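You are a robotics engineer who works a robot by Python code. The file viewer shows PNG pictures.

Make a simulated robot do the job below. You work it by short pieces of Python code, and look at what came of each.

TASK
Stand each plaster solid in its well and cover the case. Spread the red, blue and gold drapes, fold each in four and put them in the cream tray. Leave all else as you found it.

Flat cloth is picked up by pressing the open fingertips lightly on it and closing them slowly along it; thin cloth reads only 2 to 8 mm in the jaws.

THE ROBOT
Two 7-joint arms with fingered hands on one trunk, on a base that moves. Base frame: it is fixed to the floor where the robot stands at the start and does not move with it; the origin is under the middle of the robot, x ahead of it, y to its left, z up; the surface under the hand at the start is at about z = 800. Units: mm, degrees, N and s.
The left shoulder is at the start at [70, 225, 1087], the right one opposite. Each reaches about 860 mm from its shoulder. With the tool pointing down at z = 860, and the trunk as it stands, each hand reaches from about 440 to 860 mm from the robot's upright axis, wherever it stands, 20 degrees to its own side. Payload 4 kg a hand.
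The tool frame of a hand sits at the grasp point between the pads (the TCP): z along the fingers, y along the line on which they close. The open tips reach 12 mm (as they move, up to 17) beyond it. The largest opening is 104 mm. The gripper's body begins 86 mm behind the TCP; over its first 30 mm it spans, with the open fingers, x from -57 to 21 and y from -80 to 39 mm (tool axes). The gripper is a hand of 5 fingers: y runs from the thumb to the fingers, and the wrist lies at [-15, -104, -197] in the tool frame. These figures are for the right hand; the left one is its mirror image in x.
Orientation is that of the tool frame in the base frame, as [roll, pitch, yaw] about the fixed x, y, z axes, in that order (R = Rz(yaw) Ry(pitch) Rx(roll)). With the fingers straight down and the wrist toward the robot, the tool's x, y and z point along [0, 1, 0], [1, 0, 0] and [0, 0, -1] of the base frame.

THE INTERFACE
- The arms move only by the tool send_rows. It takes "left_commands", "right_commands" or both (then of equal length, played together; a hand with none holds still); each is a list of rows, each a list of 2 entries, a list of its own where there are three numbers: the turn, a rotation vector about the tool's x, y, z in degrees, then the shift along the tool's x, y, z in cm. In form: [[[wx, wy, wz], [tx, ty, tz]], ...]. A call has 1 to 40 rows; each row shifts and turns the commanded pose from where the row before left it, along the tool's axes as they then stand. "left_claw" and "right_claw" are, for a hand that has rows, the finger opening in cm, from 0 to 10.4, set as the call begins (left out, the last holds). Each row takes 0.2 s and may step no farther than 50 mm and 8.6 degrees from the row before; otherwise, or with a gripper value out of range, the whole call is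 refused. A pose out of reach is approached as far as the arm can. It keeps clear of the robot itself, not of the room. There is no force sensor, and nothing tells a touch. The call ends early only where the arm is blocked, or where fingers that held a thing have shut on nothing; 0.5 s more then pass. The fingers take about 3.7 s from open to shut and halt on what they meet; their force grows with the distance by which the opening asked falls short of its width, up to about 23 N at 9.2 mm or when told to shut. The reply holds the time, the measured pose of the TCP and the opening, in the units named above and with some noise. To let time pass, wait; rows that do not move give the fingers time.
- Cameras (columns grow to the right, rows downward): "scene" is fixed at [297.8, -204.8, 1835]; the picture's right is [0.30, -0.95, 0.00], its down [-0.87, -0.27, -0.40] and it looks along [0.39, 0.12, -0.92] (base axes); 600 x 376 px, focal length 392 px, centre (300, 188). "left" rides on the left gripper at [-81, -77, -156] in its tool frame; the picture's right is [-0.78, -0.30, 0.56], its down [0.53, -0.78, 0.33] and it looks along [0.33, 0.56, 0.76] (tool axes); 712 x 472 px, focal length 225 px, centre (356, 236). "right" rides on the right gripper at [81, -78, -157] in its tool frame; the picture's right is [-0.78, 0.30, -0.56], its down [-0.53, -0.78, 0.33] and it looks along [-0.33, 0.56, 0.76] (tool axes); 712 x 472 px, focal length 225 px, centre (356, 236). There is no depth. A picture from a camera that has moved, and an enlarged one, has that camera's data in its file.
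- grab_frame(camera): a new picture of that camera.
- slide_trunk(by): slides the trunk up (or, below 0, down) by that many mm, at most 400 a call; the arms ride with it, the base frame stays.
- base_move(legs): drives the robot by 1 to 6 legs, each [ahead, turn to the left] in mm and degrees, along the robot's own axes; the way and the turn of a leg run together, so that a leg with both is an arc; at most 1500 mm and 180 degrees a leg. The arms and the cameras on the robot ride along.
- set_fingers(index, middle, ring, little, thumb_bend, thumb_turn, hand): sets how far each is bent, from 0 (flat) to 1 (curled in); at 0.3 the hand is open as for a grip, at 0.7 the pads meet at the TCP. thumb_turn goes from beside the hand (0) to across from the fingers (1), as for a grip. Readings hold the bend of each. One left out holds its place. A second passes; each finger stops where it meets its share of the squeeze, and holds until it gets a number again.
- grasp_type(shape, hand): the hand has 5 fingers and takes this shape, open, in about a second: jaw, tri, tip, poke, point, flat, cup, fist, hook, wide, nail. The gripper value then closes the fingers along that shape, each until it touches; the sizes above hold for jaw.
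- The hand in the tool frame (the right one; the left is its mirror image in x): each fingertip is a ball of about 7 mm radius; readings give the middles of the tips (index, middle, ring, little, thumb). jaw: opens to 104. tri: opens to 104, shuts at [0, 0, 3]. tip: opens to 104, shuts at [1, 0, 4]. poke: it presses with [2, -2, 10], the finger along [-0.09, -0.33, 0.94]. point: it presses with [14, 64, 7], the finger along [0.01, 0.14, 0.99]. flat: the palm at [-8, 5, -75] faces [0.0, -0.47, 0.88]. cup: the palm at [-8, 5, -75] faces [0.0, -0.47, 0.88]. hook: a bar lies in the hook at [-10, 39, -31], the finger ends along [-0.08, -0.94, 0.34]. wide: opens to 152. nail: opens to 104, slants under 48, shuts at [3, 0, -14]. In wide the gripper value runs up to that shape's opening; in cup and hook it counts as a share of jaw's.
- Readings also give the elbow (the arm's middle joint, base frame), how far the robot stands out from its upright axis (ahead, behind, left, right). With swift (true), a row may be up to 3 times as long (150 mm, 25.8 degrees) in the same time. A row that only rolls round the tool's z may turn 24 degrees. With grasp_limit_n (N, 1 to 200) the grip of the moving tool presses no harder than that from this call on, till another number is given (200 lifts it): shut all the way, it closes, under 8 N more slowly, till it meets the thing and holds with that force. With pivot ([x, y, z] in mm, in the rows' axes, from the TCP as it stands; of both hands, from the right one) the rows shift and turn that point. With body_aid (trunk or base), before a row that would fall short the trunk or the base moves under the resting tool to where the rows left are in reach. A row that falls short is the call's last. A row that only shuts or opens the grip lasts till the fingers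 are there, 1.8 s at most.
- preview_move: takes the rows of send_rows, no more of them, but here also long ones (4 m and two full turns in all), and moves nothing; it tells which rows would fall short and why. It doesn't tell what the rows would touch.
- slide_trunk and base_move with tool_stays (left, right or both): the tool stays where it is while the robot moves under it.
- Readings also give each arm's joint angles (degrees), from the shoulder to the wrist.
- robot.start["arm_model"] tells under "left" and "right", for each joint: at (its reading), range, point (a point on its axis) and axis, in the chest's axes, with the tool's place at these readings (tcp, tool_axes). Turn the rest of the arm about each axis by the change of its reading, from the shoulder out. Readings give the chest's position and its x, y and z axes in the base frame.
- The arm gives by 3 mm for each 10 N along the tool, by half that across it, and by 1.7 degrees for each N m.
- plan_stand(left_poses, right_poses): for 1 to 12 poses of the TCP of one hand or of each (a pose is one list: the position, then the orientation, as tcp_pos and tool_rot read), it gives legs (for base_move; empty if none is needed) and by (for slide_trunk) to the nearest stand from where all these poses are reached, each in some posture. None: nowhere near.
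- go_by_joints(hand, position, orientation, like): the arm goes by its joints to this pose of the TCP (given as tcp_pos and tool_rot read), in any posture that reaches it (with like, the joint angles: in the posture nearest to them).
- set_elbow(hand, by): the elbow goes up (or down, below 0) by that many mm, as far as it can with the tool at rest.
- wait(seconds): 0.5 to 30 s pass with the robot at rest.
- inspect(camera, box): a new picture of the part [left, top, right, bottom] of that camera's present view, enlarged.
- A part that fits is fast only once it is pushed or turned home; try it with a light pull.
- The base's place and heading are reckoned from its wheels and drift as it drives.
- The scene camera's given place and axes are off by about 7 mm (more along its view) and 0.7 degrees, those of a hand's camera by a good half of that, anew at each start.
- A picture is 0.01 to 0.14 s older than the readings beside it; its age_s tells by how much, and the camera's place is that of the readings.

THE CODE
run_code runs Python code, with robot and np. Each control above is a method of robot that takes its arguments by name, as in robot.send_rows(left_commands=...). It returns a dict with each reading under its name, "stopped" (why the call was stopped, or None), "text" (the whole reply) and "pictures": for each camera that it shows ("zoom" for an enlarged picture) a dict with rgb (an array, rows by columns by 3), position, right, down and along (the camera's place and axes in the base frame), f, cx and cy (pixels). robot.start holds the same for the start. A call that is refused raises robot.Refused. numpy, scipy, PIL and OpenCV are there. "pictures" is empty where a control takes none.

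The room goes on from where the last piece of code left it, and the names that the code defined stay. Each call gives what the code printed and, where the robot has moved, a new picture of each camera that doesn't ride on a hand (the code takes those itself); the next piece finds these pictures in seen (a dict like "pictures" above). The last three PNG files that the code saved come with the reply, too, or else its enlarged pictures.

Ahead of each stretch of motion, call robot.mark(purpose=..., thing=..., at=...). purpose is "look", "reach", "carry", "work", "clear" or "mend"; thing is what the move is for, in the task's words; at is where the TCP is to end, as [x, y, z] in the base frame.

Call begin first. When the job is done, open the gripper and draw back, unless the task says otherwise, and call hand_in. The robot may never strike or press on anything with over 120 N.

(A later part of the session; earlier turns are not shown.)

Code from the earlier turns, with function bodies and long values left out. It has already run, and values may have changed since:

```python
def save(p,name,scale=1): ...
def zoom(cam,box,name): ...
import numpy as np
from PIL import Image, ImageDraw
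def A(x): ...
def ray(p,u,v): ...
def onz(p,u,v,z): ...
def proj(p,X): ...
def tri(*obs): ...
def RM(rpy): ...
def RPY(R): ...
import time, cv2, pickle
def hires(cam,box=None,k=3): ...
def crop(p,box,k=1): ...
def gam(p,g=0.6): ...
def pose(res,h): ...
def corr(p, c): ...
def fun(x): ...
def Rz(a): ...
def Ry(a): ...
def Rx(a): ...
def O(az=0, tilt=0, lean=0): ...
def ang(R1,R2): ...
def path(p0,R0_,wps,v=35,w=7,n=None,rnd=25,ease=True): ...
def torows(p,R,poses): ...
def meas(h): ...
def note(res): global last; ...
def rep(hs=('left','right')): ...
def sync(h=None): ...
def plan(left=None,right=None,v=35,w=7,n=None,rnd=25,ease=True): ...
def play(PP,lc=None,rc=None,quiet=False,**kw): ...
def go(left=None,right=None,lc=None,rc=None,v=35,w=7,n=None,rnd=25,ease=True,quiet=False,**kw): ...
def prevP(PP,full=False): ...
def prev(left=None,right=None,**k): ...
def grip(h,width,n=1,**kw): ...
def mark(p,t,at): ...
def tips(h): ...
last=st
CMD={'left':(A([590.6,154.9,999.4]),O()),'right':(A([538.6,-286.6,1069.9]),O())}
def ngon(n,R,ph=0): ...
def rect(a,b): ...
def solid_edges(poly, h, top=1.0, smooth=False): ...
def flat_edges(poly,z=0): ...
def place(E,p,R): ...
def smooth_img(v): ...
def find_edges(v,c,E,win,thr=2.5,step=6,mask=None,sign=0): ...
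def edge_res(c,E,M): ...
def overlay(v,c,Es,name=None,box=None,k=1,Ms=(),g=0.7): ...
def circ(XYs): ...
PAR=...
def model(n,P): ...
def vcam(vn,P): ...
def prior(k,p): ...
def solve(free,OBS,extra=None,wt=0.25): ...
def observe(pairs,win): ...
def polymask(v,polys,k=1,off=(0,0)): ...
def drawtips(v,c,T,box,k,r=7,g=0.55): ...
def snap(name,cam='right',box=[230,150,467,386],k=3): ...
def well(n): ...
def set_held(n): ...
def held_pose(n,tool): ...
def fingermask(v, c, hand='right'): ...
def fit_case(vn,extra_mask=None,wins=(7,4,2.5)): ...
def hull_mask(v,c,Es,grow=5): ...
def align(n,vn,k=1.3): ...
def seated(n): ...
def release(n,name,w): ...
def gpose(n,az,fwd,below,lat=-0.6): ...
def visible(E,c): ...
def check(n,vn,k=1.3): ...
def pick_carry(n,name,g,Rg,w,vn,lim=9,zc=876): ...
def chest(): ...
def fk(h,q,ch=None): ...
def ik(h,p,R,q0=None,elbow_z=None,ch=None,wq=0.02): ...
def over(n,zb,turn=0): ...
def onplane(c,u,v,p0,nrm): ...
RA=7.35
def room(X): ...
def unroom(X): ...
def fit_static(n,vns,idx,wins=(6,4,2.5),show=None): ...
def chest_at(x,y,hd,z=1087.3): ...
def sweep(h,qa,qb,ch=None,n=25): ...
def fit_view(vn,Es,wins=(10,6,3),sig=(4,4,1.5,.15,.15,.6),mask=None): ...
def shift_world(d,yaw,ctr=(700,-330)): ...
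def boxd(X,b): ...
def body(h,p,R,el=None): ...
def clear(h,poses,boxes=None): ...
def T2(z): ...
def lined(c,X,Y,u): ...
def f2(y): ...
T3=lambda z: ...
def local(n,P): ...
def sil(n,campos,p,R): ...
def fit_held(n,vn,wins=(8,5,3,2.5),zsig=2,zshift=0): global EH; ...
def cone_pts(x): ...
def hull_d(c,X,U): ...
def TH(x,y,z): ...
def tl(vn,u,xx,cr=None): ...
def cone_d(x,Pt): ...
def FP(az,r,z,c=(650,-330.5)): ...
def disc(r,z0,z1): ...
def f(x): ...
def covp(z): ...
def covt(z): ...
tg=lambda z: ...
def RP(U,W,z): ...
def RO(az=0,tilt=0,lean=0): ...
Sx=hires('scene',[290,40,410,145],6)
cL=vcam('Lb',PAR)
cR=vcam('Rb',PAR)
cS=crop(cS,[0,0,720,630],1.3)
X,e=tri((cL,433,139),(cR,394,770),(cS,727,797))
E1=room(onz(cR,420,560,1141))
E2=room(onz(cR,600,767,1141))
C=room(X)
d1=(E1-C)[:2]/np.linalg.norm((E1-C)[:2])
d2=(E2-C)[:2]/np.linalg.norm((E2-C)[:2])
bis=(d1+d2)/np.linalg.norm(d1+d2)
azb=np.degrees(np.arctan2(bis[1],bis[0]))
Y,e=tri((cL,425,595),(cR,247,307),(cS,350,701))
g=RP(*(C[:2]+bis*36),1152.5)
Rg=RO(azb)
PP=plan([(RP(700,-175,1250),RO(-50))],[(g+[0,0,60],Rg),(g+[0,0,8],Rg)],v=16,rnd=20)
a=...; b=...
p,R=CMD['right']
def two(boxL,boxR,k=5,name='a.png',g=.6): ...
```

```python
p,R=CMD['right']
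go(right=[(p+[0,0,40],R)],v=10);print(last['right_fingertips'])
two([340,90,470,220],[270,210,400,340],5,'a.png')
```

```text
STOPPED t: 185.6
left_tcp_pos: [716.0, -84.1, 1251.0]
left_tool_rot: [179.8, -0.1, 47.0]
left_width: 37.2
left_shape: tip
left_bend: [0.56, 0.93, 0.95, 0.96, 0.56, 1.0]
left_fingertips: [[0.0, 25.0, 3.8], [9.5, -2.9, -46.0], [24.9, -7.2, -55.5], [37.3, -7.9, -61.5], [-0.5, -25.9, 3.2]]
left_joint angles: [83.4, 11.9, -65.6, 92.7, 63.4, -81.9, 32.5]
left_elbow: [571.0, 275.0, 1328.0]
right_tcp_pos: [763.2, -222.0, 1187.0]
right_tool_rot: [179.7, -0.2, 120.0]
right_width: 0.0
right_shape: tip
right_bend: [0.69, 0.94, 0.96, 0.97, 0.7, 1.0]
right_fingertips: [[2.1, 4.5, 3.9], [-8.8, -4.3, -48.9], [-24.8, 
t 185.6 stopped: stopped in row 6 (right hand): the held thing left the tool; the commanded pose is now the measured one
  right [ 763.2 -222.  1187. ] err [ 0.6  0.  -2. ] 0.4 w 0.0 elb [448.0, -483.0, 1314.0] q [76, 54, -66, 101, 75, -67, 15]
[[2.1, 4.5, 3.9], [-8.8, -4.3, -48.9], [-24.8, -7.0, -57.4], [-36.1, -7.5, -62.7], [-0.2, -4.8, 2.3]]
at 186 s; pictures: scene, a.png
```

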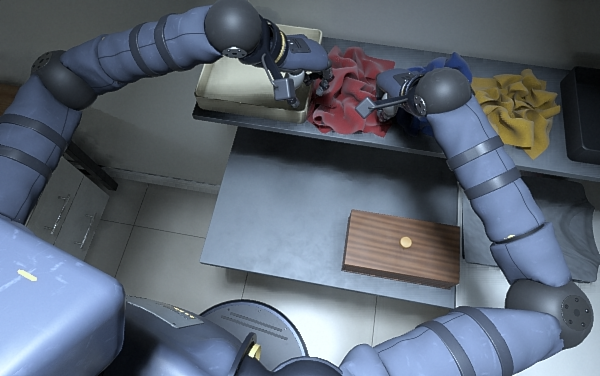

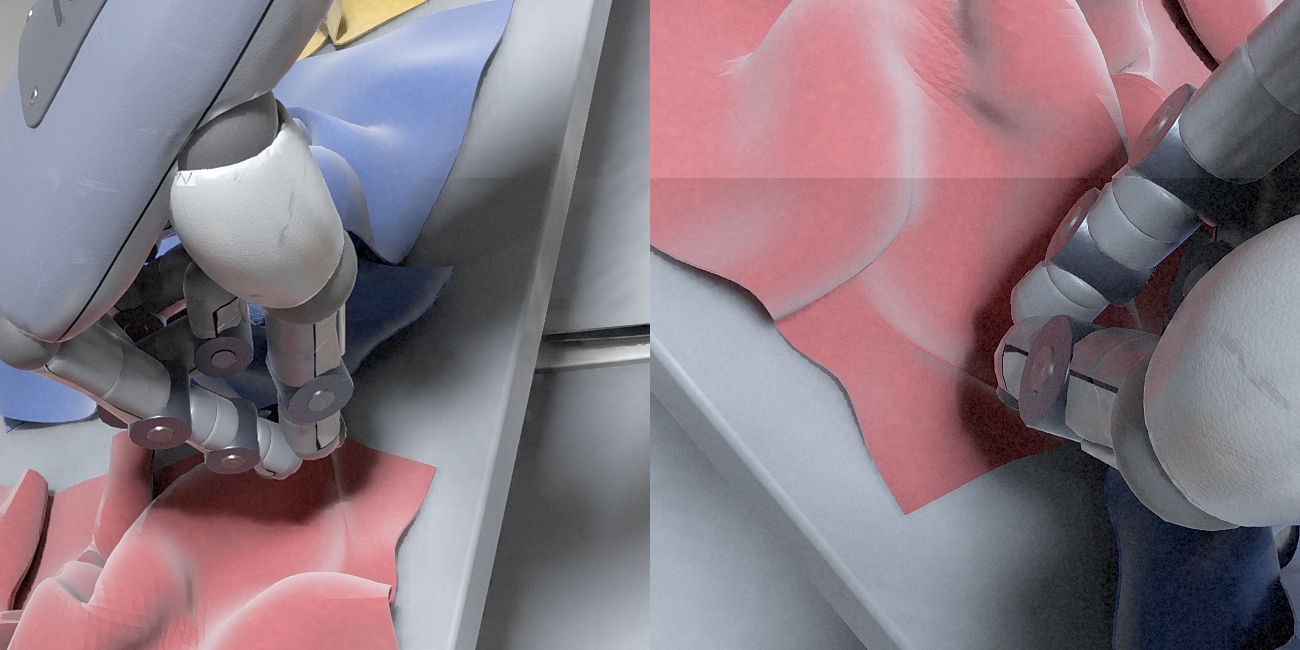

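```python
sync('right')
cL=vcam('Lb',PAR);cR=vcam('Rb',PAR)
X,e=tri((cL,436,467),(cR,906-650,515));C=room(X);print(C,e)
azb=20;bis=A([np.cos(np.radians(azb)),np.sin(np.radians(azb))])
g=RP(*(C[:2]+bis*47),1149.8);Rg=RO(azb);mark('mend','red drape',g)
t0=time.time()
go(right=[(g+[0,0,30],Rg),(g+[0,0,6],Rg)],n=8,rnd=8,rc=62,grasp_limit_n=200)
go(right=[(g,Rg)],n=2);print(last['right_fingertips'],time.time()-t0)
two([340,120,470,230],[280,205,400,335],5,'b.png')
grip('right',34)
two([340,120,470,230],[280,205,400,335],5,'a.png')
```

```text
[ 706.3 -331.4 1142.2] [0.1, 0.1]
t 187.5 stopped: None
  right [ 785.2 -216.6 1155.8] err [0.6 0.1 0. ] 0.2 w 65.5 elb [461.0, -470.0, 1300.0] q [73, 51, -67, 97, 70, -65, 17]
t 188.4 stopped: None
  right [ 784.9 -216.6 1152.2] err [0.3 0.1 2.4] 0.5 w 62.0 elb [459.0, -471.0, 1299.0] q [73, 51, -68, 97, 70, -64, 17]
[[-0.1, 38.2, 2.8], [-9.2, -4.1, -47.5], [-24.7, -6.8, -54.9], [-35.8, -8.2, -62.1], [0.6, -39.2, 3.2]] 14.098489046096802
t 189.7 stopped: None
  right [ 784.7 -216.8 1150.1] err [ 0.1 -0.1  0.3] 0.3 w 21.1 elb [460.0, -471.0, 1298.0] q [72, 51, -68, 97, 70, -64, 17]
  tips [[1.7, 8.3, 1.1], [-7.8, -4.6, -56.6], [-24.9, -5.7, -64.1], [-36.1, -6.3, -69.3], [1.2, -8.2, 0.2]]
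at 190 s; pictures: scene, b.png, a.png
```

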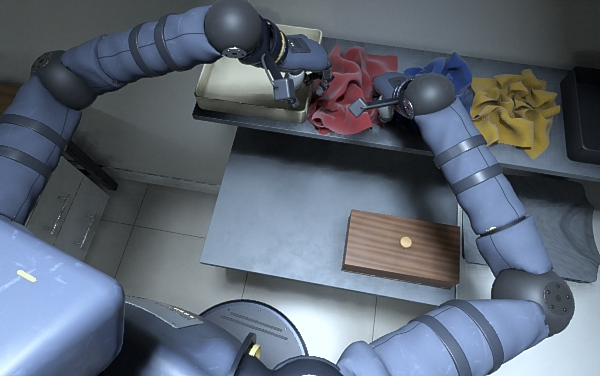

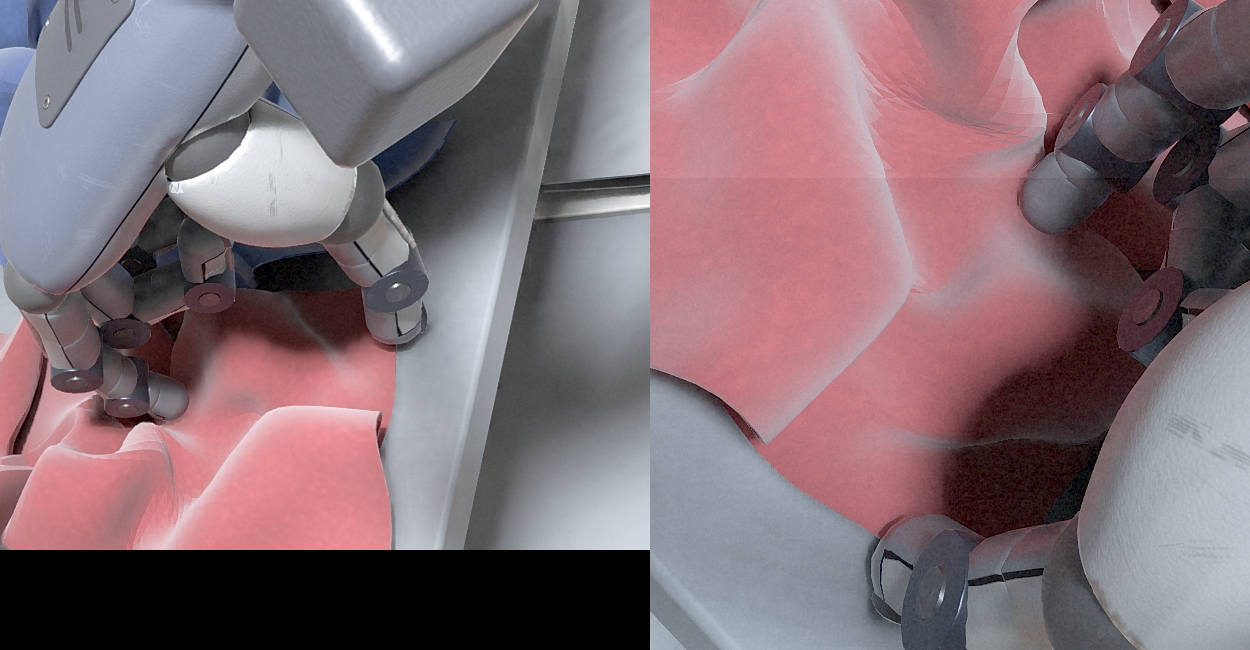

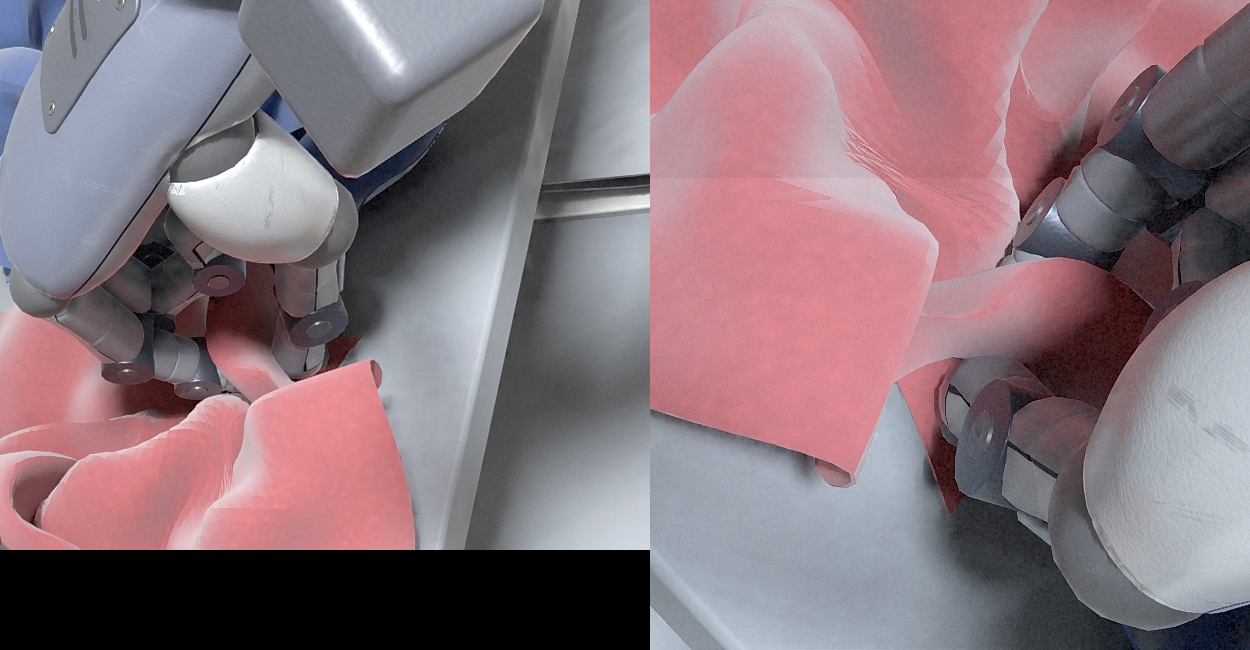

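```python
grip('right',0,n=3)
p,R=CMD['right'];mark('work','red drape',p+[0,0,50])
go(right=[(p+unroom([-8,-8,50]),R)],v=10);print(last['right_fingertips'])
two([340,70,480,220],[270,205,400,345],5,'a.png')
```

```text
t 192.1 stopped: None
  right [ 784.6 -216.8 1151.5] err [-0.  -0.1  1.7] 0.4 w 8.6 elb [460.0, -471.0, 1298.0] q [73, 51, -68, 97, 70, -64, 17]
  tips [[1.8, 7.2, 3.4], [-7.9, -2.9, -57.6], [-24.9, -6.2, -65.7], [-37.3, -6.5, -70.2], [1.7, -7.2, 1.1]]
t 194.1 stopped: None
  right [ 777.6 -226.  1199.7] err [-0.1 -0.3 -0.1] 0.3 w 6.5 elb [458.0, -476.0, 1315.9] q [77, 52, -65, 98, 74, -70, 16]
[[1.8, 7.2, 3.4], [-8.4, -2.4, -58.4], [-24.8, -4.0, -65.7], [-36.6, -5.5, -69.9], [1.7, -7.2, 1.1]]
at 194 s; pictures: scene, a.png
```

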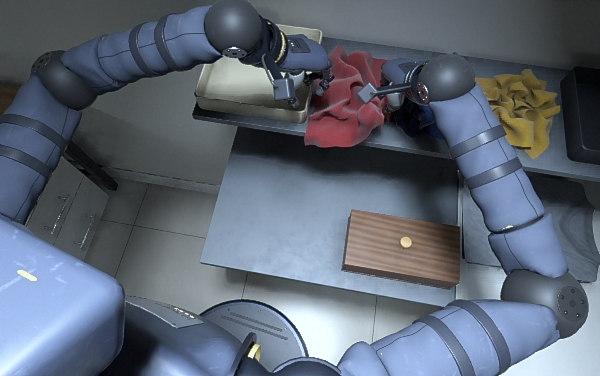

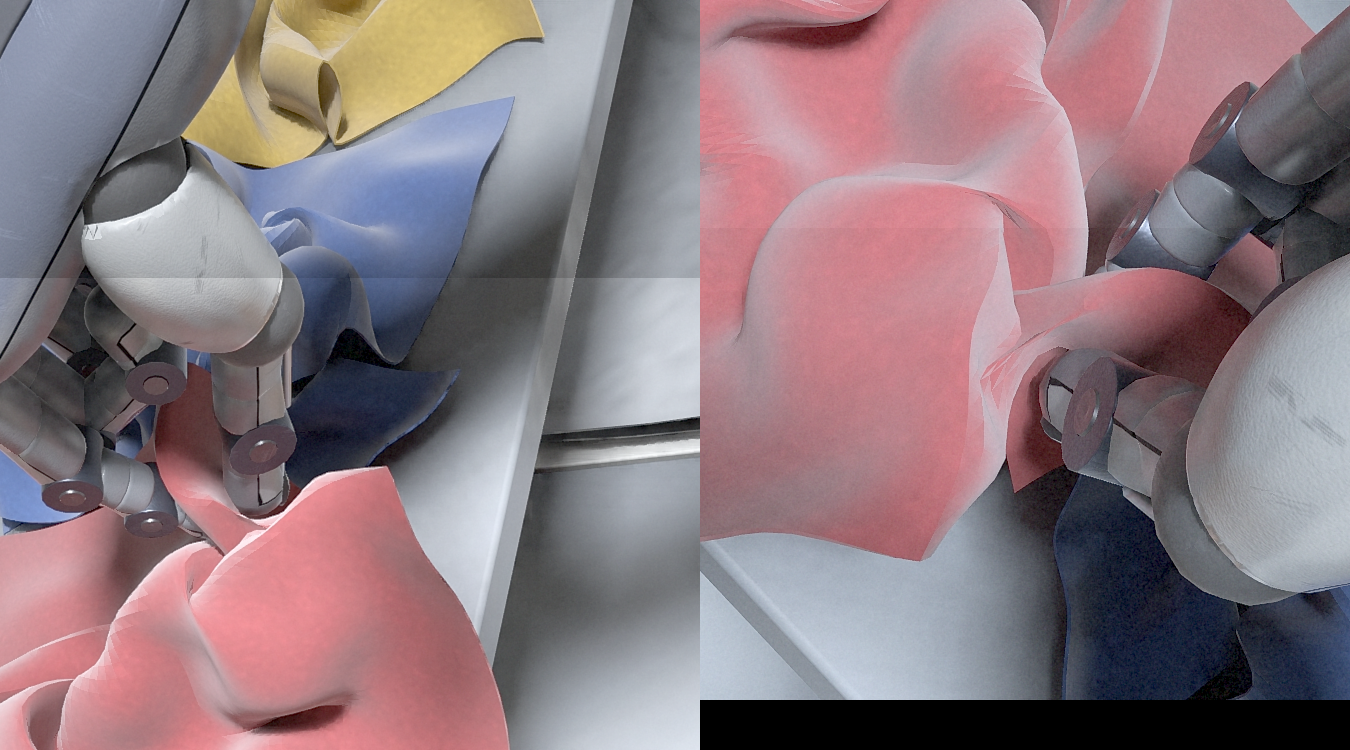

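```python
Sx=hires('scene',[280,50,420,165],6);save(gam(Sx,.7),'c.png',1.1)
b=snap('Rb','right',[130,130,400,340],4);a=snap('Lb','left',[300,150,520,380],4);save(gam(a,.7),'a.png');save(gam(b,.7),'b.png')
```

```text
at 195 s; pictures: c.png, a.png, b.png
```

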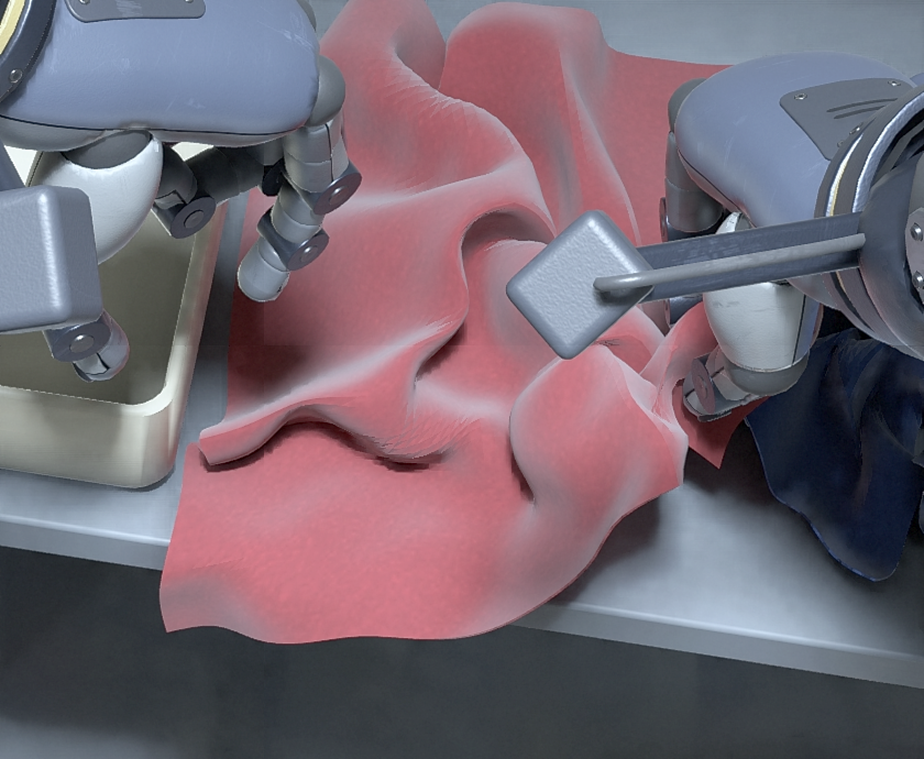

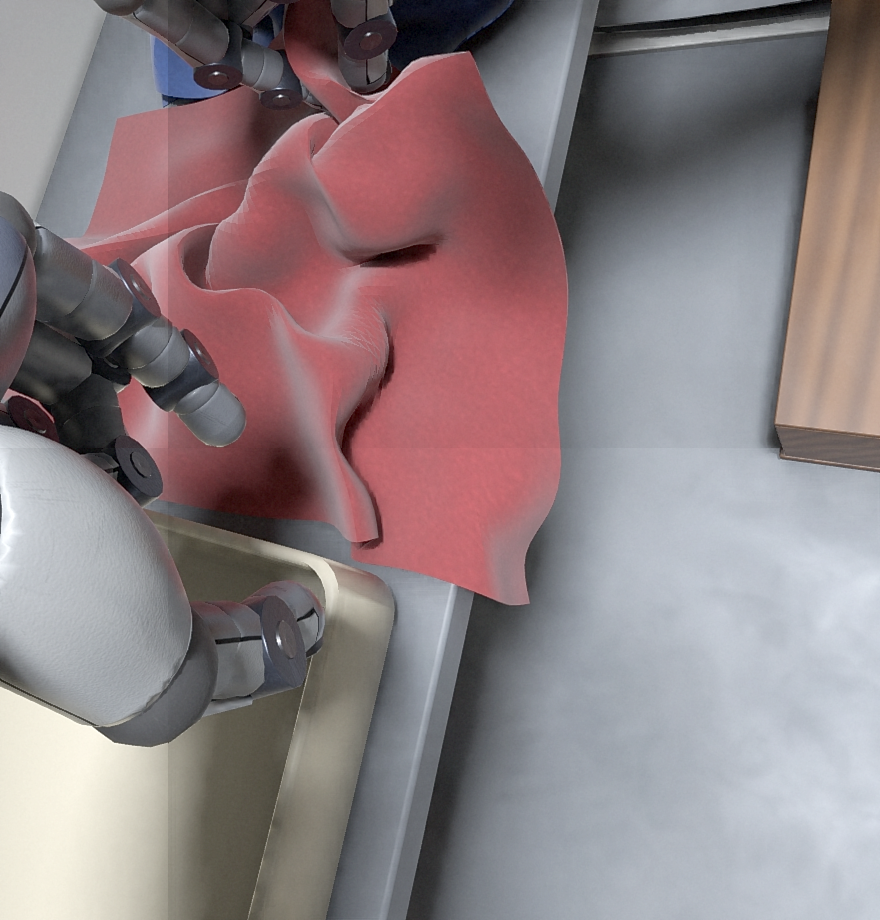

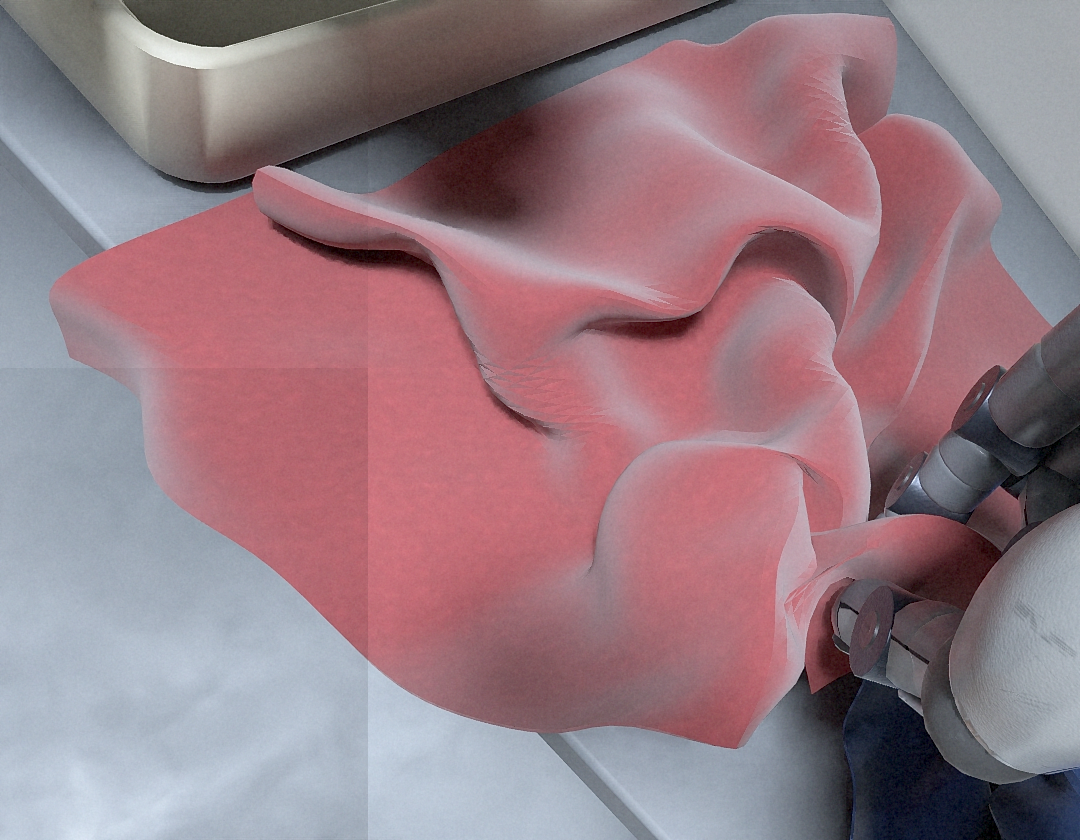

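```python
def scam(Sx,k=1):
    c=corr(Sx,PAR['scene']);c['position']=c['position']+SOFF;H,W=Sx['rgb'].shape[:2];return crop(c,[0,0,W,H],k)
SOFF=A([1.7,0,0])
cL=vcam('Lb',PAR);cR=vcam('Rb',PAR);cS=scam(Sx,1.1)
X,e=tri((cL,528,604),(cR,71,358),(cS,168,632));print(room(X),e)
def match(c1,u,c2,poly):
    # point on ray of c1 whose image in c2 is nearest to polyline
    o,d=ray(c1,*u);ts=np.arange(60,900,.5);Q=proj(c2,o+ts[:,None]*d);poly=A(poly);PPs=np.concatenate([np.linspace(poly[i],poly[i+1],40) for i in range(len(poly)-1)])
    D=np.linalg.norm(Q[:,None]-PPs[None],axis=2).min(1);i=D.argmin();return room(o+ts[i]*d),D[i].round(1)
le=[(71,358),(50,297),(62,275),(110,248),(250,192)]
for u in [(510,604),(490,598),(457,585),(420,575)]: print('left edge',match(cL,u,cR,le))
fe=[(71,358),(110,372),(137,395),(146,450),(170,500),(250,548),(370,660)]
for u in [(526,570),(535,535),(558,490),(560,420)]: print('front edge',match(cL,u,cR,fe))
```

```text
[ 678.7 -175.6 1106.9] [0.3, 0.4, 0.7]
left edge (array([ 679.6, -173.6, 1123. ]), np.float64(0.3))
left edge (array([ 681.3, -173.4, 1136.7]), np.float64(0.2))
left edge (array([ 689.3, -174.4, 1144.5]), np.float64(0.2))
left edge (array([ 701.1, -174.4, 1145.6]), np.float64(0.9))
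front edge (array([ 683.9, -186.5, 1100.3]), np.float64(0.2))
front edge (array([ 678.7, -197.3, 1114.8]), np.float64(0.5))
front edge (array([ 673. , -212.7, 1118.7]), np.float64(0.5))
front edge (array([ 676.8, -235.9, 1118.6]), np.float64(0.6))
at 195 s; pictures: none, as the robot has not moved
```

```python
Rw_=[(RP(725,-315,1330),RO(28)),(RP(640,-265,1420),RO(40)),(RP(540,-230,1420),RO(45))]
Lw_=[(RP(640,-60,1260),RO(-60,10)),(RP(560,0,1220),RO(-72,28)),(RP(540,10,1150),RO(-80,40))]
PP=plan(Lw_,Rw_,v=22,rnd=40)
if prevP(PP) and min(clear('left',PP['left']),clear('right',PP['right']))>10:
    mark('work','red drape',Rw_[-1][0]);t0=time.time()
    play(PP);print(time.time()-t0)
    a=snap('Lb','left',[0,0,712,472],2);b=snap('Rb','right',[150,130,450,400],3);save(gam(a,.7),'a.png');save(gam(b,.7),'b.png')
```

```text
preview 19 rows: every row is in reach
clearance left {'shelf': (123, 18), 'tray': (93, 0), 'shelf2': (806, 0), 'cover': (386, 0)}
clearance right {'shelf': (91, 0), 'tray': (126, 0), 'shelf2': (476, 0), 'cover': (351, 0)}
t 198.7 stopped: None
  left [ 535.2   80.3 1150.9] err [0.9 1.3 0.9] 0.3 w 37.2 elb [305.0, 533.0, 1252.0] q [22, 71, -45, 136, 117, -19, -56]
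  right [ 564.7 -158.5 1419.8] err [-0.3  0.5 -0.2] 0.3 w 6.5 elb [454.0, -476.0, 1413.0] q [102, 52, -49, 116, 109, -95, 21]
42.295076847076416
at 200 s; pictures: scene, a.png, b.png
```

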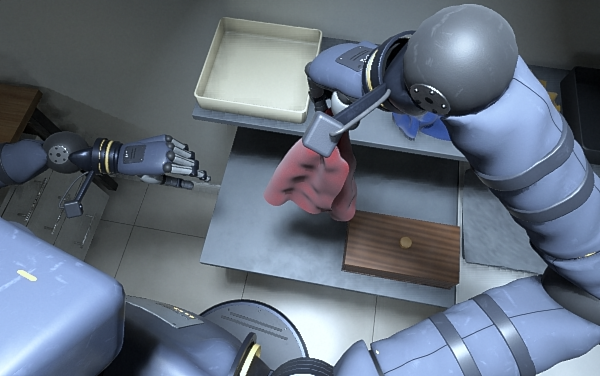

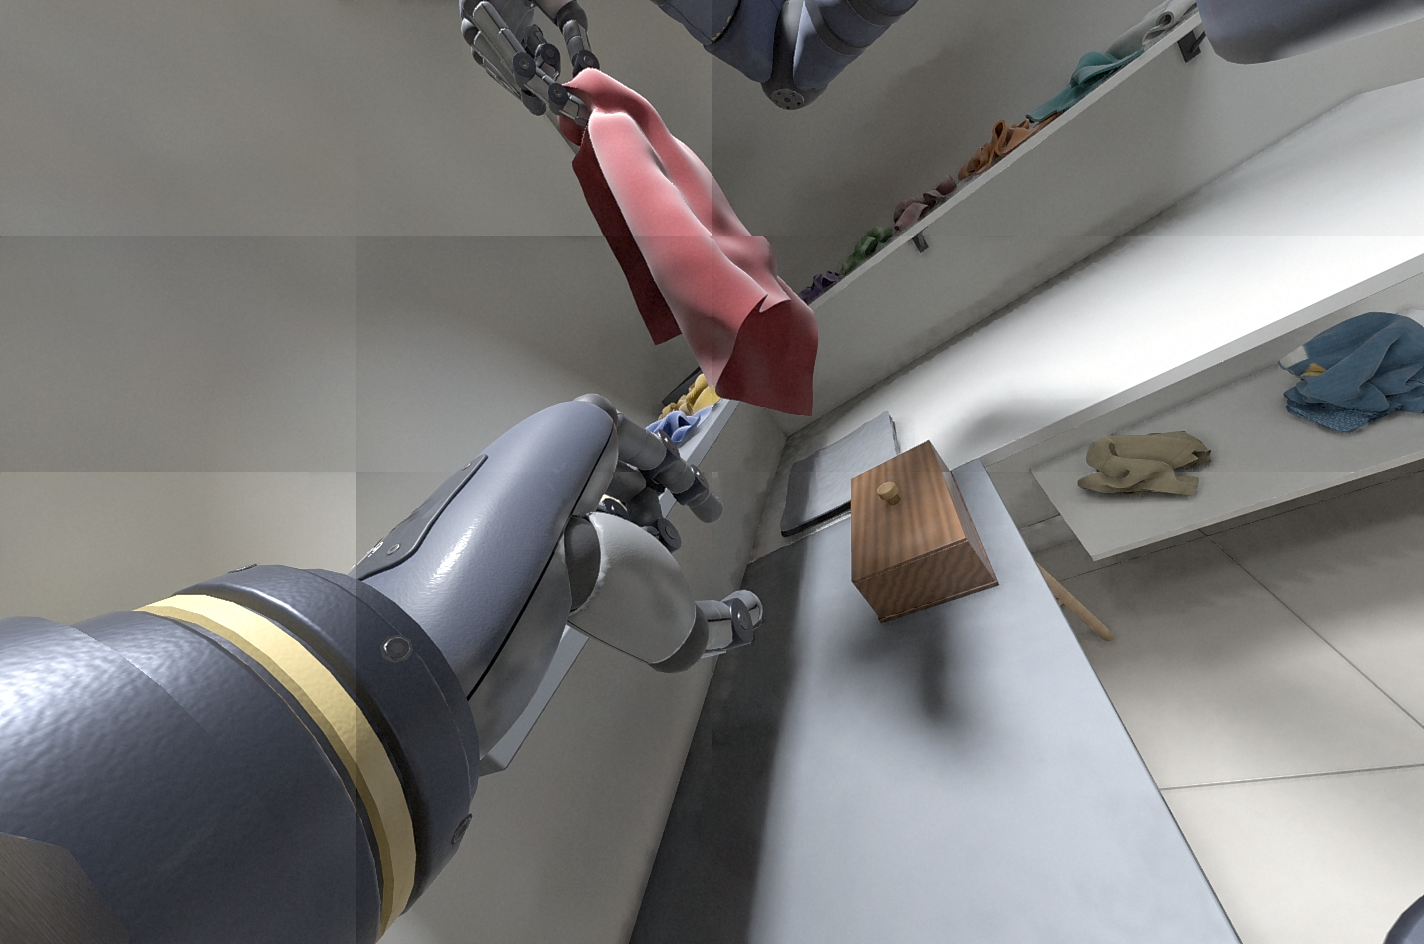

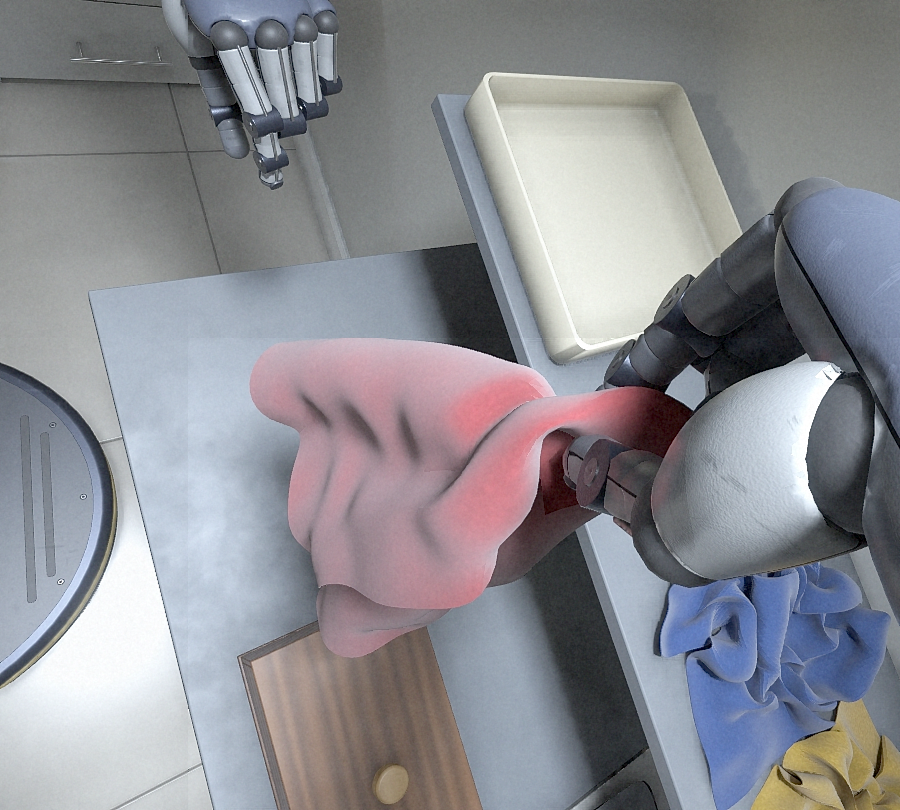

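```python
a=snap('Lb','left',[270,20,430,220],5);save(gam(a,.6),'a.png')
Sx=hires('scene',[255,120,375,230],6);save(gam(Sx,.7),'c.png')
b=snap('Rb','right',[220,230,400,360],5);save(gam(b,.7),'b.png')
```

```text
at 202 s; pictures: a.png, c.png, b.png
```

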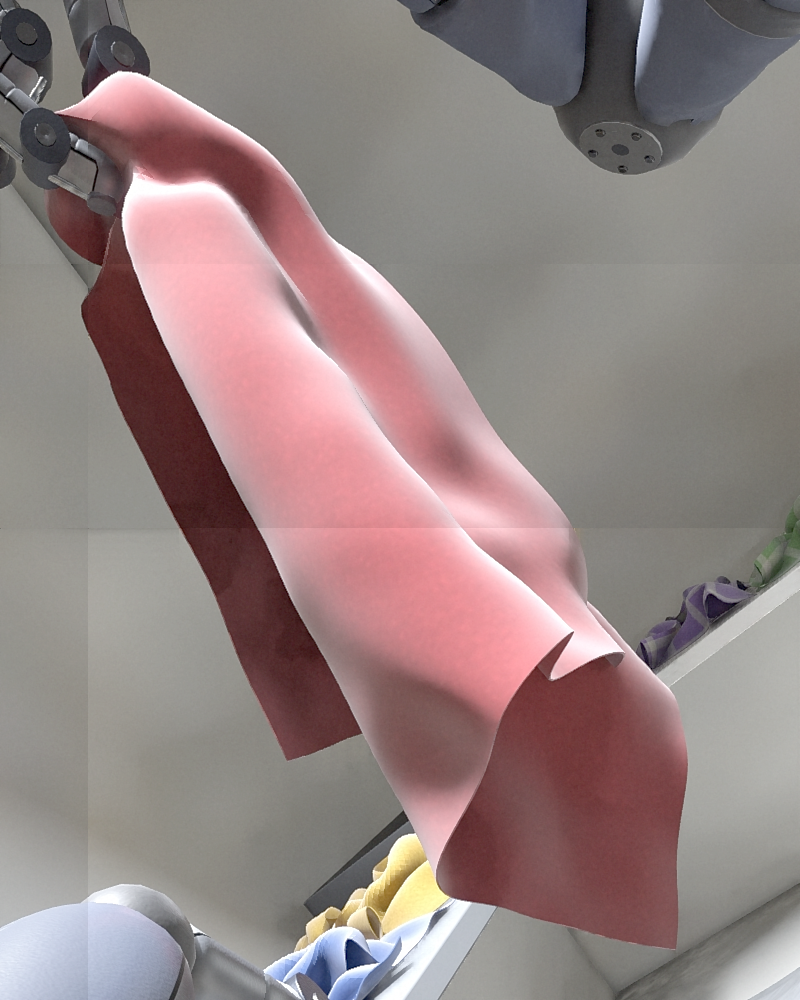

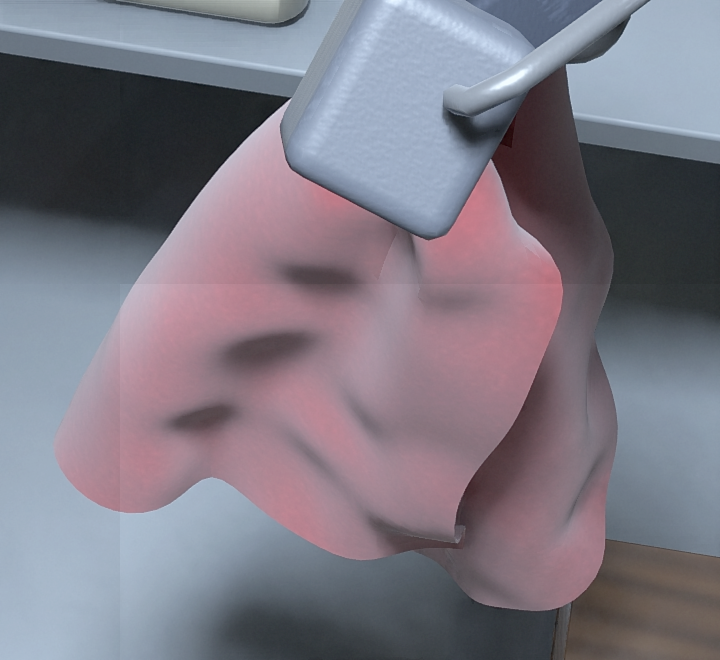

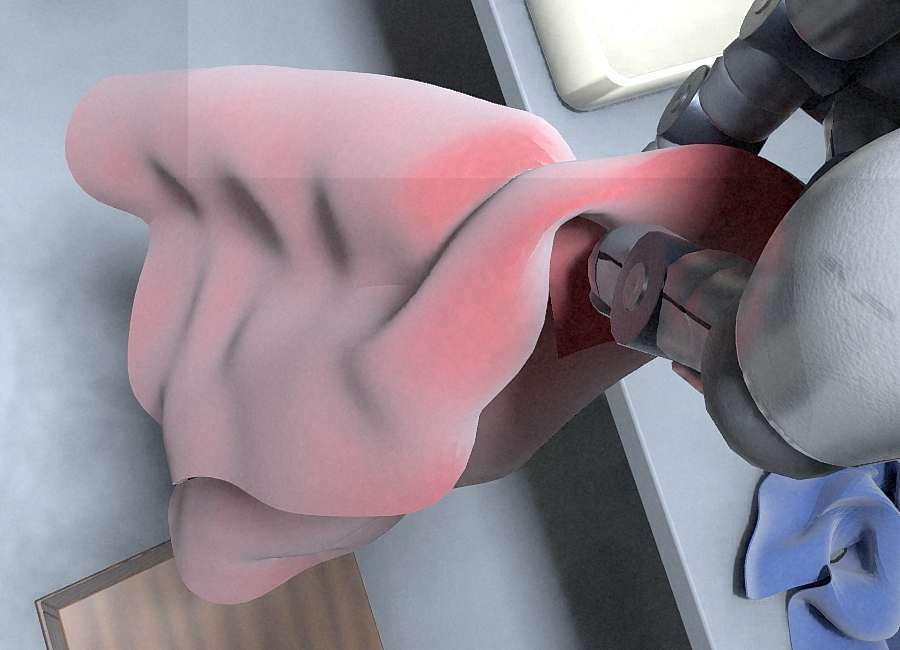

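```python
cL=vcam('Lb',PAR);cR=vcam('Rb',PAR);cS=scam(Sx)
print('corner R+S',*[room(x) if i==0 else x for i,x in enumerate(tri((cR,175,484),(cS,459,542)))])
for u in [(622,665),(623,653),(573,631),(551,680)]: X,e=tri((cL,*u),(cR,175,484),(cS,459,542));print(u,room(X),e)
# polylines in the scene picture
feS=[(455,520),(460,490),(480,455),(510,420),(535,370),(560,300)]
leS=[(459,542),(420,549),(365,560),(320,548),(260,515),(215,478),(180,495),(130,513),(80,492),(56,450)]
for u in [(190,478),(215,481),(245,494),(300,513),(400,514),(450,492)]: print('front',match(cR,u,cS,feS))
for u in [(168,450),(160,420),(135,385),(130,320),(148,222),(100,203),(67,150)]: print('left',match(cR,u,cS,leS))
for u in [(573,631),(551,680),(590,661),(623,653),(540,668),(500,720),(440,880)]: print('L',u,match(cL,u,cS,leS))
print(room(meas('right')[0]))
```

```text
corner R+S [ 494.8 -248.9 1239.3] [0.7, 0.7]
(622, 665) [ 504.3 -250.2 1205.1] [0.6, 3.1, 3.3]
(623, 653) [ 502.8 -250.2 1208.3] [1.4, 2.2, 3.5]
(573, 631) [ 503.5 -248.9 1222.2] [7.5, 5.5, 2.1]
(551, 680) [ 510.6 -248.3 1212. ] [15.9, 10.7, 5.3]
front (array([ 495.5, -247.4, 1253.9]), np.float64(0.1))
front (array([ 493.4, -248.1, 1287.8]), np.float64(0.1))
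front (array([ 493.3, -251.4, 1310.2]), np.float64(0.4))
front (array([ 496.6, -256.9, 1332.9]), np.float64(0.5))
front (array([ 504.2, -260.6, 1364.3]), np.float64(0.3))
front (array([ 524.1, -265. , 1339.5]), np.float64(16.3))
left (array([ 499.3, -240.3, 1218.1]), np.float64(0.2))
left (array([ 503.1, -232. , 1198.8]), np.float64(0.7))
left (array([ 497.9, -220.1, 1206. ]), np.float64(0.2))
left (array([ 499.9, -202.4, 1212.8]), np.float64(0.6))
left (array([ 514.8, -174.2, 1197.8]), np.float64(0.1))
left (array([ 497.2, -170.1, 1229.9]), np.float64(0.2))
left (array([ 493.1, -152.9, 1228.3]), np.float64(0.4))
L (573, 631) (array([ 493.7, -160.2, 1224.1]), np.float64(0.4))
L (551, 680) (array([ 501.6, -141.1, 1218. ]), np.float64(0.2))
L (590, 661) (array([ 501.6, -196.2, 1213.9]), np.float64(0.4))
L (623, 653) (array([ 496.8, -221.8, 1208.7]), np.float64(0.1))
L (540, 668) (array([ 501.9, -140. , 1222.1]), np.float64(0.6))
L (500, 720) (array([ 516.1, -132.1, 1218.3]), np.float64(20.6))
L (440, 880) (array([ 550.9, -117.8, 1195.4]), np.float64(105.8))
[ 539.8 -229.4 1419.8]
at 202 s; pictures: none, as the robot has not moved
```

```python
def roomR(R): return Rz(-RA)@R
piv=A([539.8,-229.4,1419.8]);off=A([503,-250,1206])-piv
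for P_,psi,ln in [([600,-230,1340],-60,60),([600,-230,1340],-75,60),([600,-230,1340],-90,60),([600,-260,1340],-90,45),([600,-260,1300],-90,60),([600,-200,1340],-45,60)]:
    qr,er,_=ik('right',RP(*P_),RO(45+psi),None,1400)
    C=A(P_)+Rz(psi)@off;e2=Rz(psi)@A([0,1,0]);s=''
    for d in (12,-70):
        ql,el,pts=ik('left',unroom(C+e2*d+[0,0,12]),RO(psi,0,ln),None,1280);s+=f' L {ql.round()} e{el:.1f} wr {room(pts[5]).round()}'
    print(P_,psi,ln,'R',qr.round(),round(er,1),s)
```

```text
[600, -230, 1340] -60 60 R [  97.   41.  -60.  124.   75. -114.   80.] 0.0  L [  8. -23. -64. 106. -56. -86. -29.] e1.2 wr [ 381. -195. 1251.] L [  45.  -21.  -92.  102.  156.  115. -172.] e11.5 wr [ 315. -227. 1244.]
[600, -230, 1340] -75 60 R [ 108.   40.  -73.  122.   79. -115.   97.] 0.7  L [  77.   -4. -103.  117.    8. -101.   29.] e0.0 wr [ 397. -138. 1250.] L [  52.  -12.  -96.  117.  164.  112. -172.] e2.0 wr [ 315. -159. 1245.]
[600, -230, 1340] -90 60 R [ 117.   36.  -85.  119.   86. -115.  113.] 1.3  L [  77.    7. -102.  124.    5.  -83.   21.] e0.0 wr [ 428.  -89. 1250.] L [  77.   -4. -107.  130.    4. -100.   28.] e0.0 wr [ 346.  -89. 1250.]
[600, -260, 1340] -90 45 R [ 116.   42.  -84.  120.   84. -115.  109.] 1.1  L [ 76.   6. -93. 117.  23. -76.  18.] e0.0 wr [ 463. -119. 1288.] L [ 77.  -3. -97. 124.  20. -90.  28.] e0.0 wr [ 381. -119. 1288.]
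[600, -260, 1300] -90 60 R [ 109.   42.  -83.  124.   79. -115.  112.] 0.7  L [  77.    1. -109.  115.    2.  -81.   28.] e0.0 wr [ 428. -119. 1210.] L [  77.   -9. -114.  121.    3.  -96.   34.] e0.0 wr [ 346. -119. 1210.]
[600, -200, 1340] -45 60 R [  97.   41.  -60.  124.   78. -105.   69.] 0.0  L [  33.  -18.  -77.  100.  -43. -115.   -6.] e1.5 wr [ 379. -222. 1250.] L [  32.  -23.  -86.   97.  -43. -115.    1.] e22.5 wr [ 321. -242. 1238.]
at 202 s; pictures: none, as the robot has not moved
```

```python
Rw_=[(RP(590,-280,1350),RO(-38,-10))]
Lw_=[(RP(505,-120,1170),RO(-85,15,30)),(RP(495,-225,1160),RO(-88,0,50))]
PP=plan(Lw_,Rw_,v=25,w=6,rnd=40)
if prevP(PP) and min(clear('left',PP['left']),clear('right',PP['right']))>10:
    mark('reach','red drape',Lw_[-1][0])
    play(PP,lc=44);note(robot.wait(seconds=1))
    a=snap('Lb','left',[150,50,560,400],2.4);b=snap('Rb','right',[170,170,450,420],3);save(gam(a,.6),'a.png');save(gam(b,.7),'b.png')
```

```text
preview 16 rows: left hand would fall short: row 4, 5, 6, 7, 8, 9, 10, 11, 12, 13, 14, 15 (row 4: joint 4 at its end (1 is at the shoulder); short by 8.0 mm and 2.0 degrees; another posture of the arm reaches the last pose; with body_aid the robot looks for a place from which the rows are in reach)
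at 202 s; pictures: scene
```

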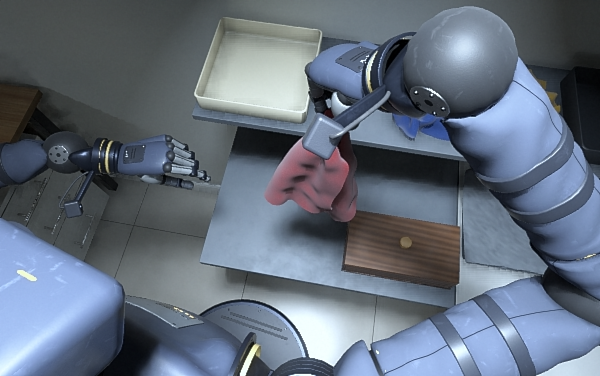

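```python
Lw_=[(RP(545,-70,1130),RO(-75,15,5)),(RP(510,-170,1130),RO(-80,3,30)),(RP(497,-228,1150),RO(-88,0,50))]
PP=plan(Lw_,Rw_,v=25,w=6,rnd=40)
PP['right']=(path(*CMD['right'],Rw_,n=len(PP['left'])-4)+[Rw_[-1]]*4)
if prevP(PP) and min(clear('left',PP['left']),clear('right',PP['right']))>10:
    mark('reach','red drape',Lw_[-1][0])
    play(PP,lc=44);note(robot.wait(seconds=1))
    a=snap('Lb','left',[150,50,560,400],2.4);b=snap('Rb','right',[170,170,450,420],3);save(gam(a,.6),'a.png');save(gam(b,.7),'b.png')
```

```text
preview 16 rows: every row is in reach
clearance left {'shelf': (108, 5), 'tray': (111, 14), 'shelf2': (727, 15), 'cover': (250, 13)}
clearance right {'shelf': (230, 15), 'tray': (233, 15), 'shelf2': (514, 1), 'cover': (459, 15)}
t 205.0 stopped: None
  left [ 521.4 -161.9 1150.7] err [-0.7  0.6  0.7] 0.5 w 43.9 elb [546.0, 166.0, 1231.0] q [67, -7, -94, 124, 10, -100, 19]
  right [ 621.3 -202.3 1349.7] err [ 0.3 -0.1 -0.3] 0.3 w 3.8 elb [433.0, -459.0, 1498.0] q [127, 48, -94, 116, 95, -104, 95]
at 206 s; pictures: scene, a.png, b.png
```

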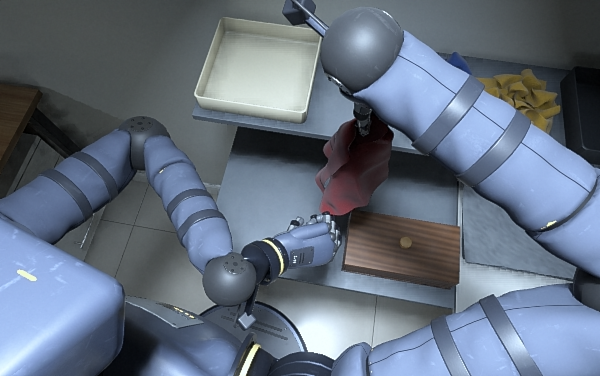

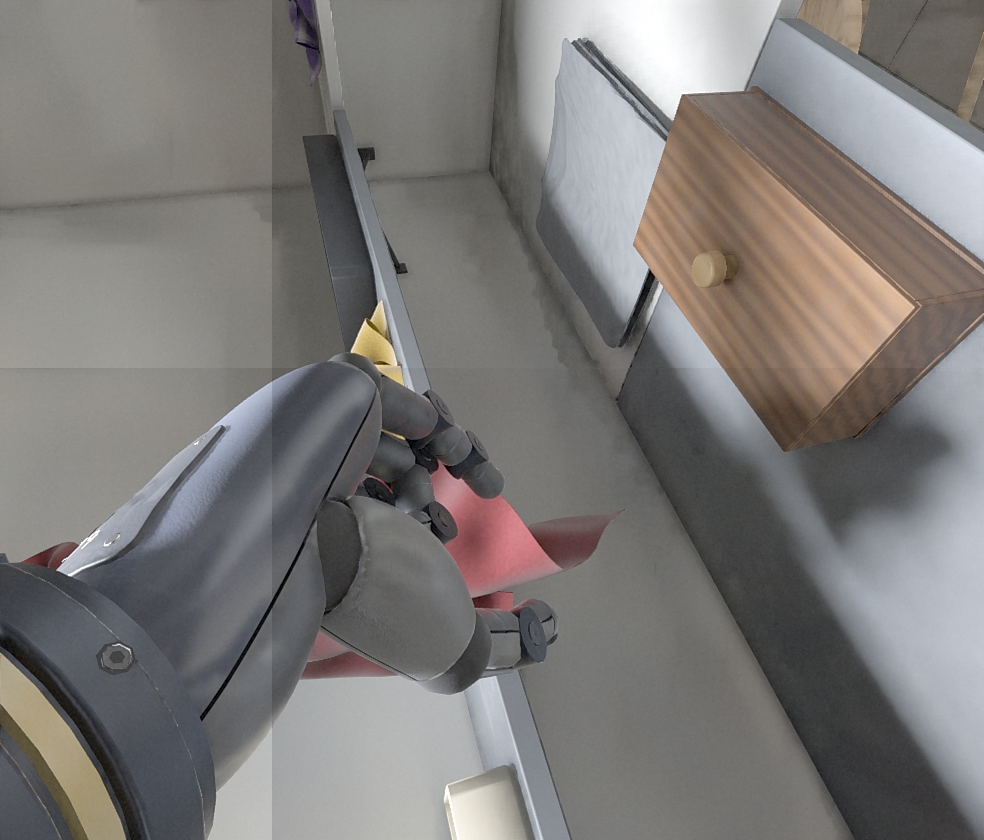

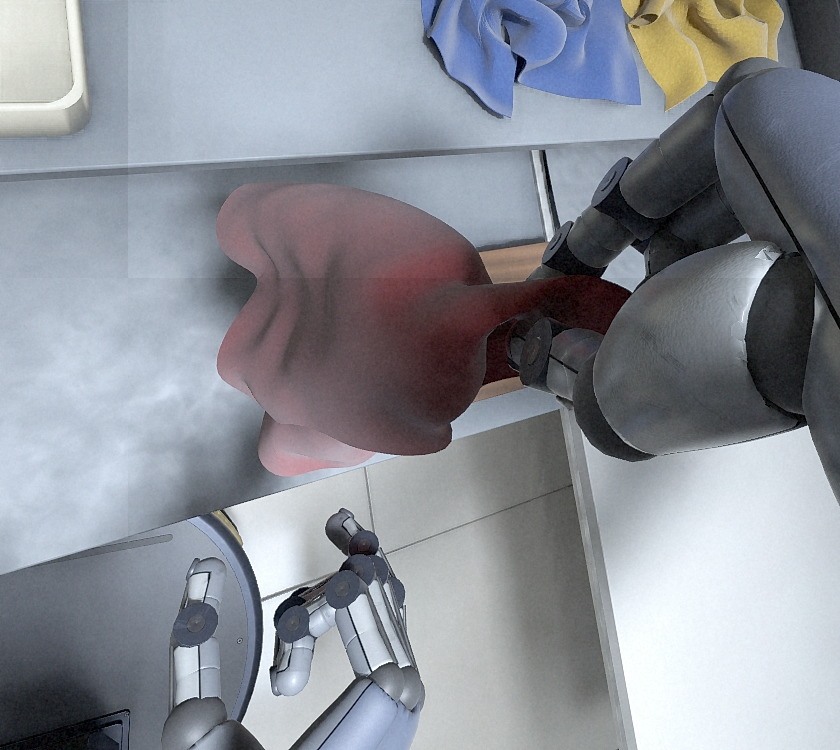

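```python
a=snap('Lb','left',[320,230,425,340],6);b=snap('Rb','right',[230,255,330,340],6);Sx=hires('scene',[305,150,395,225],6)
save(gam(a,.6),'a.png',1.3);save(gam(b,.6),'b.png',1.5);save(gam(Sx,.6),'c.png',1.6)
```

```text
at 206 s; pictures: a.png, b.png, c.png
```

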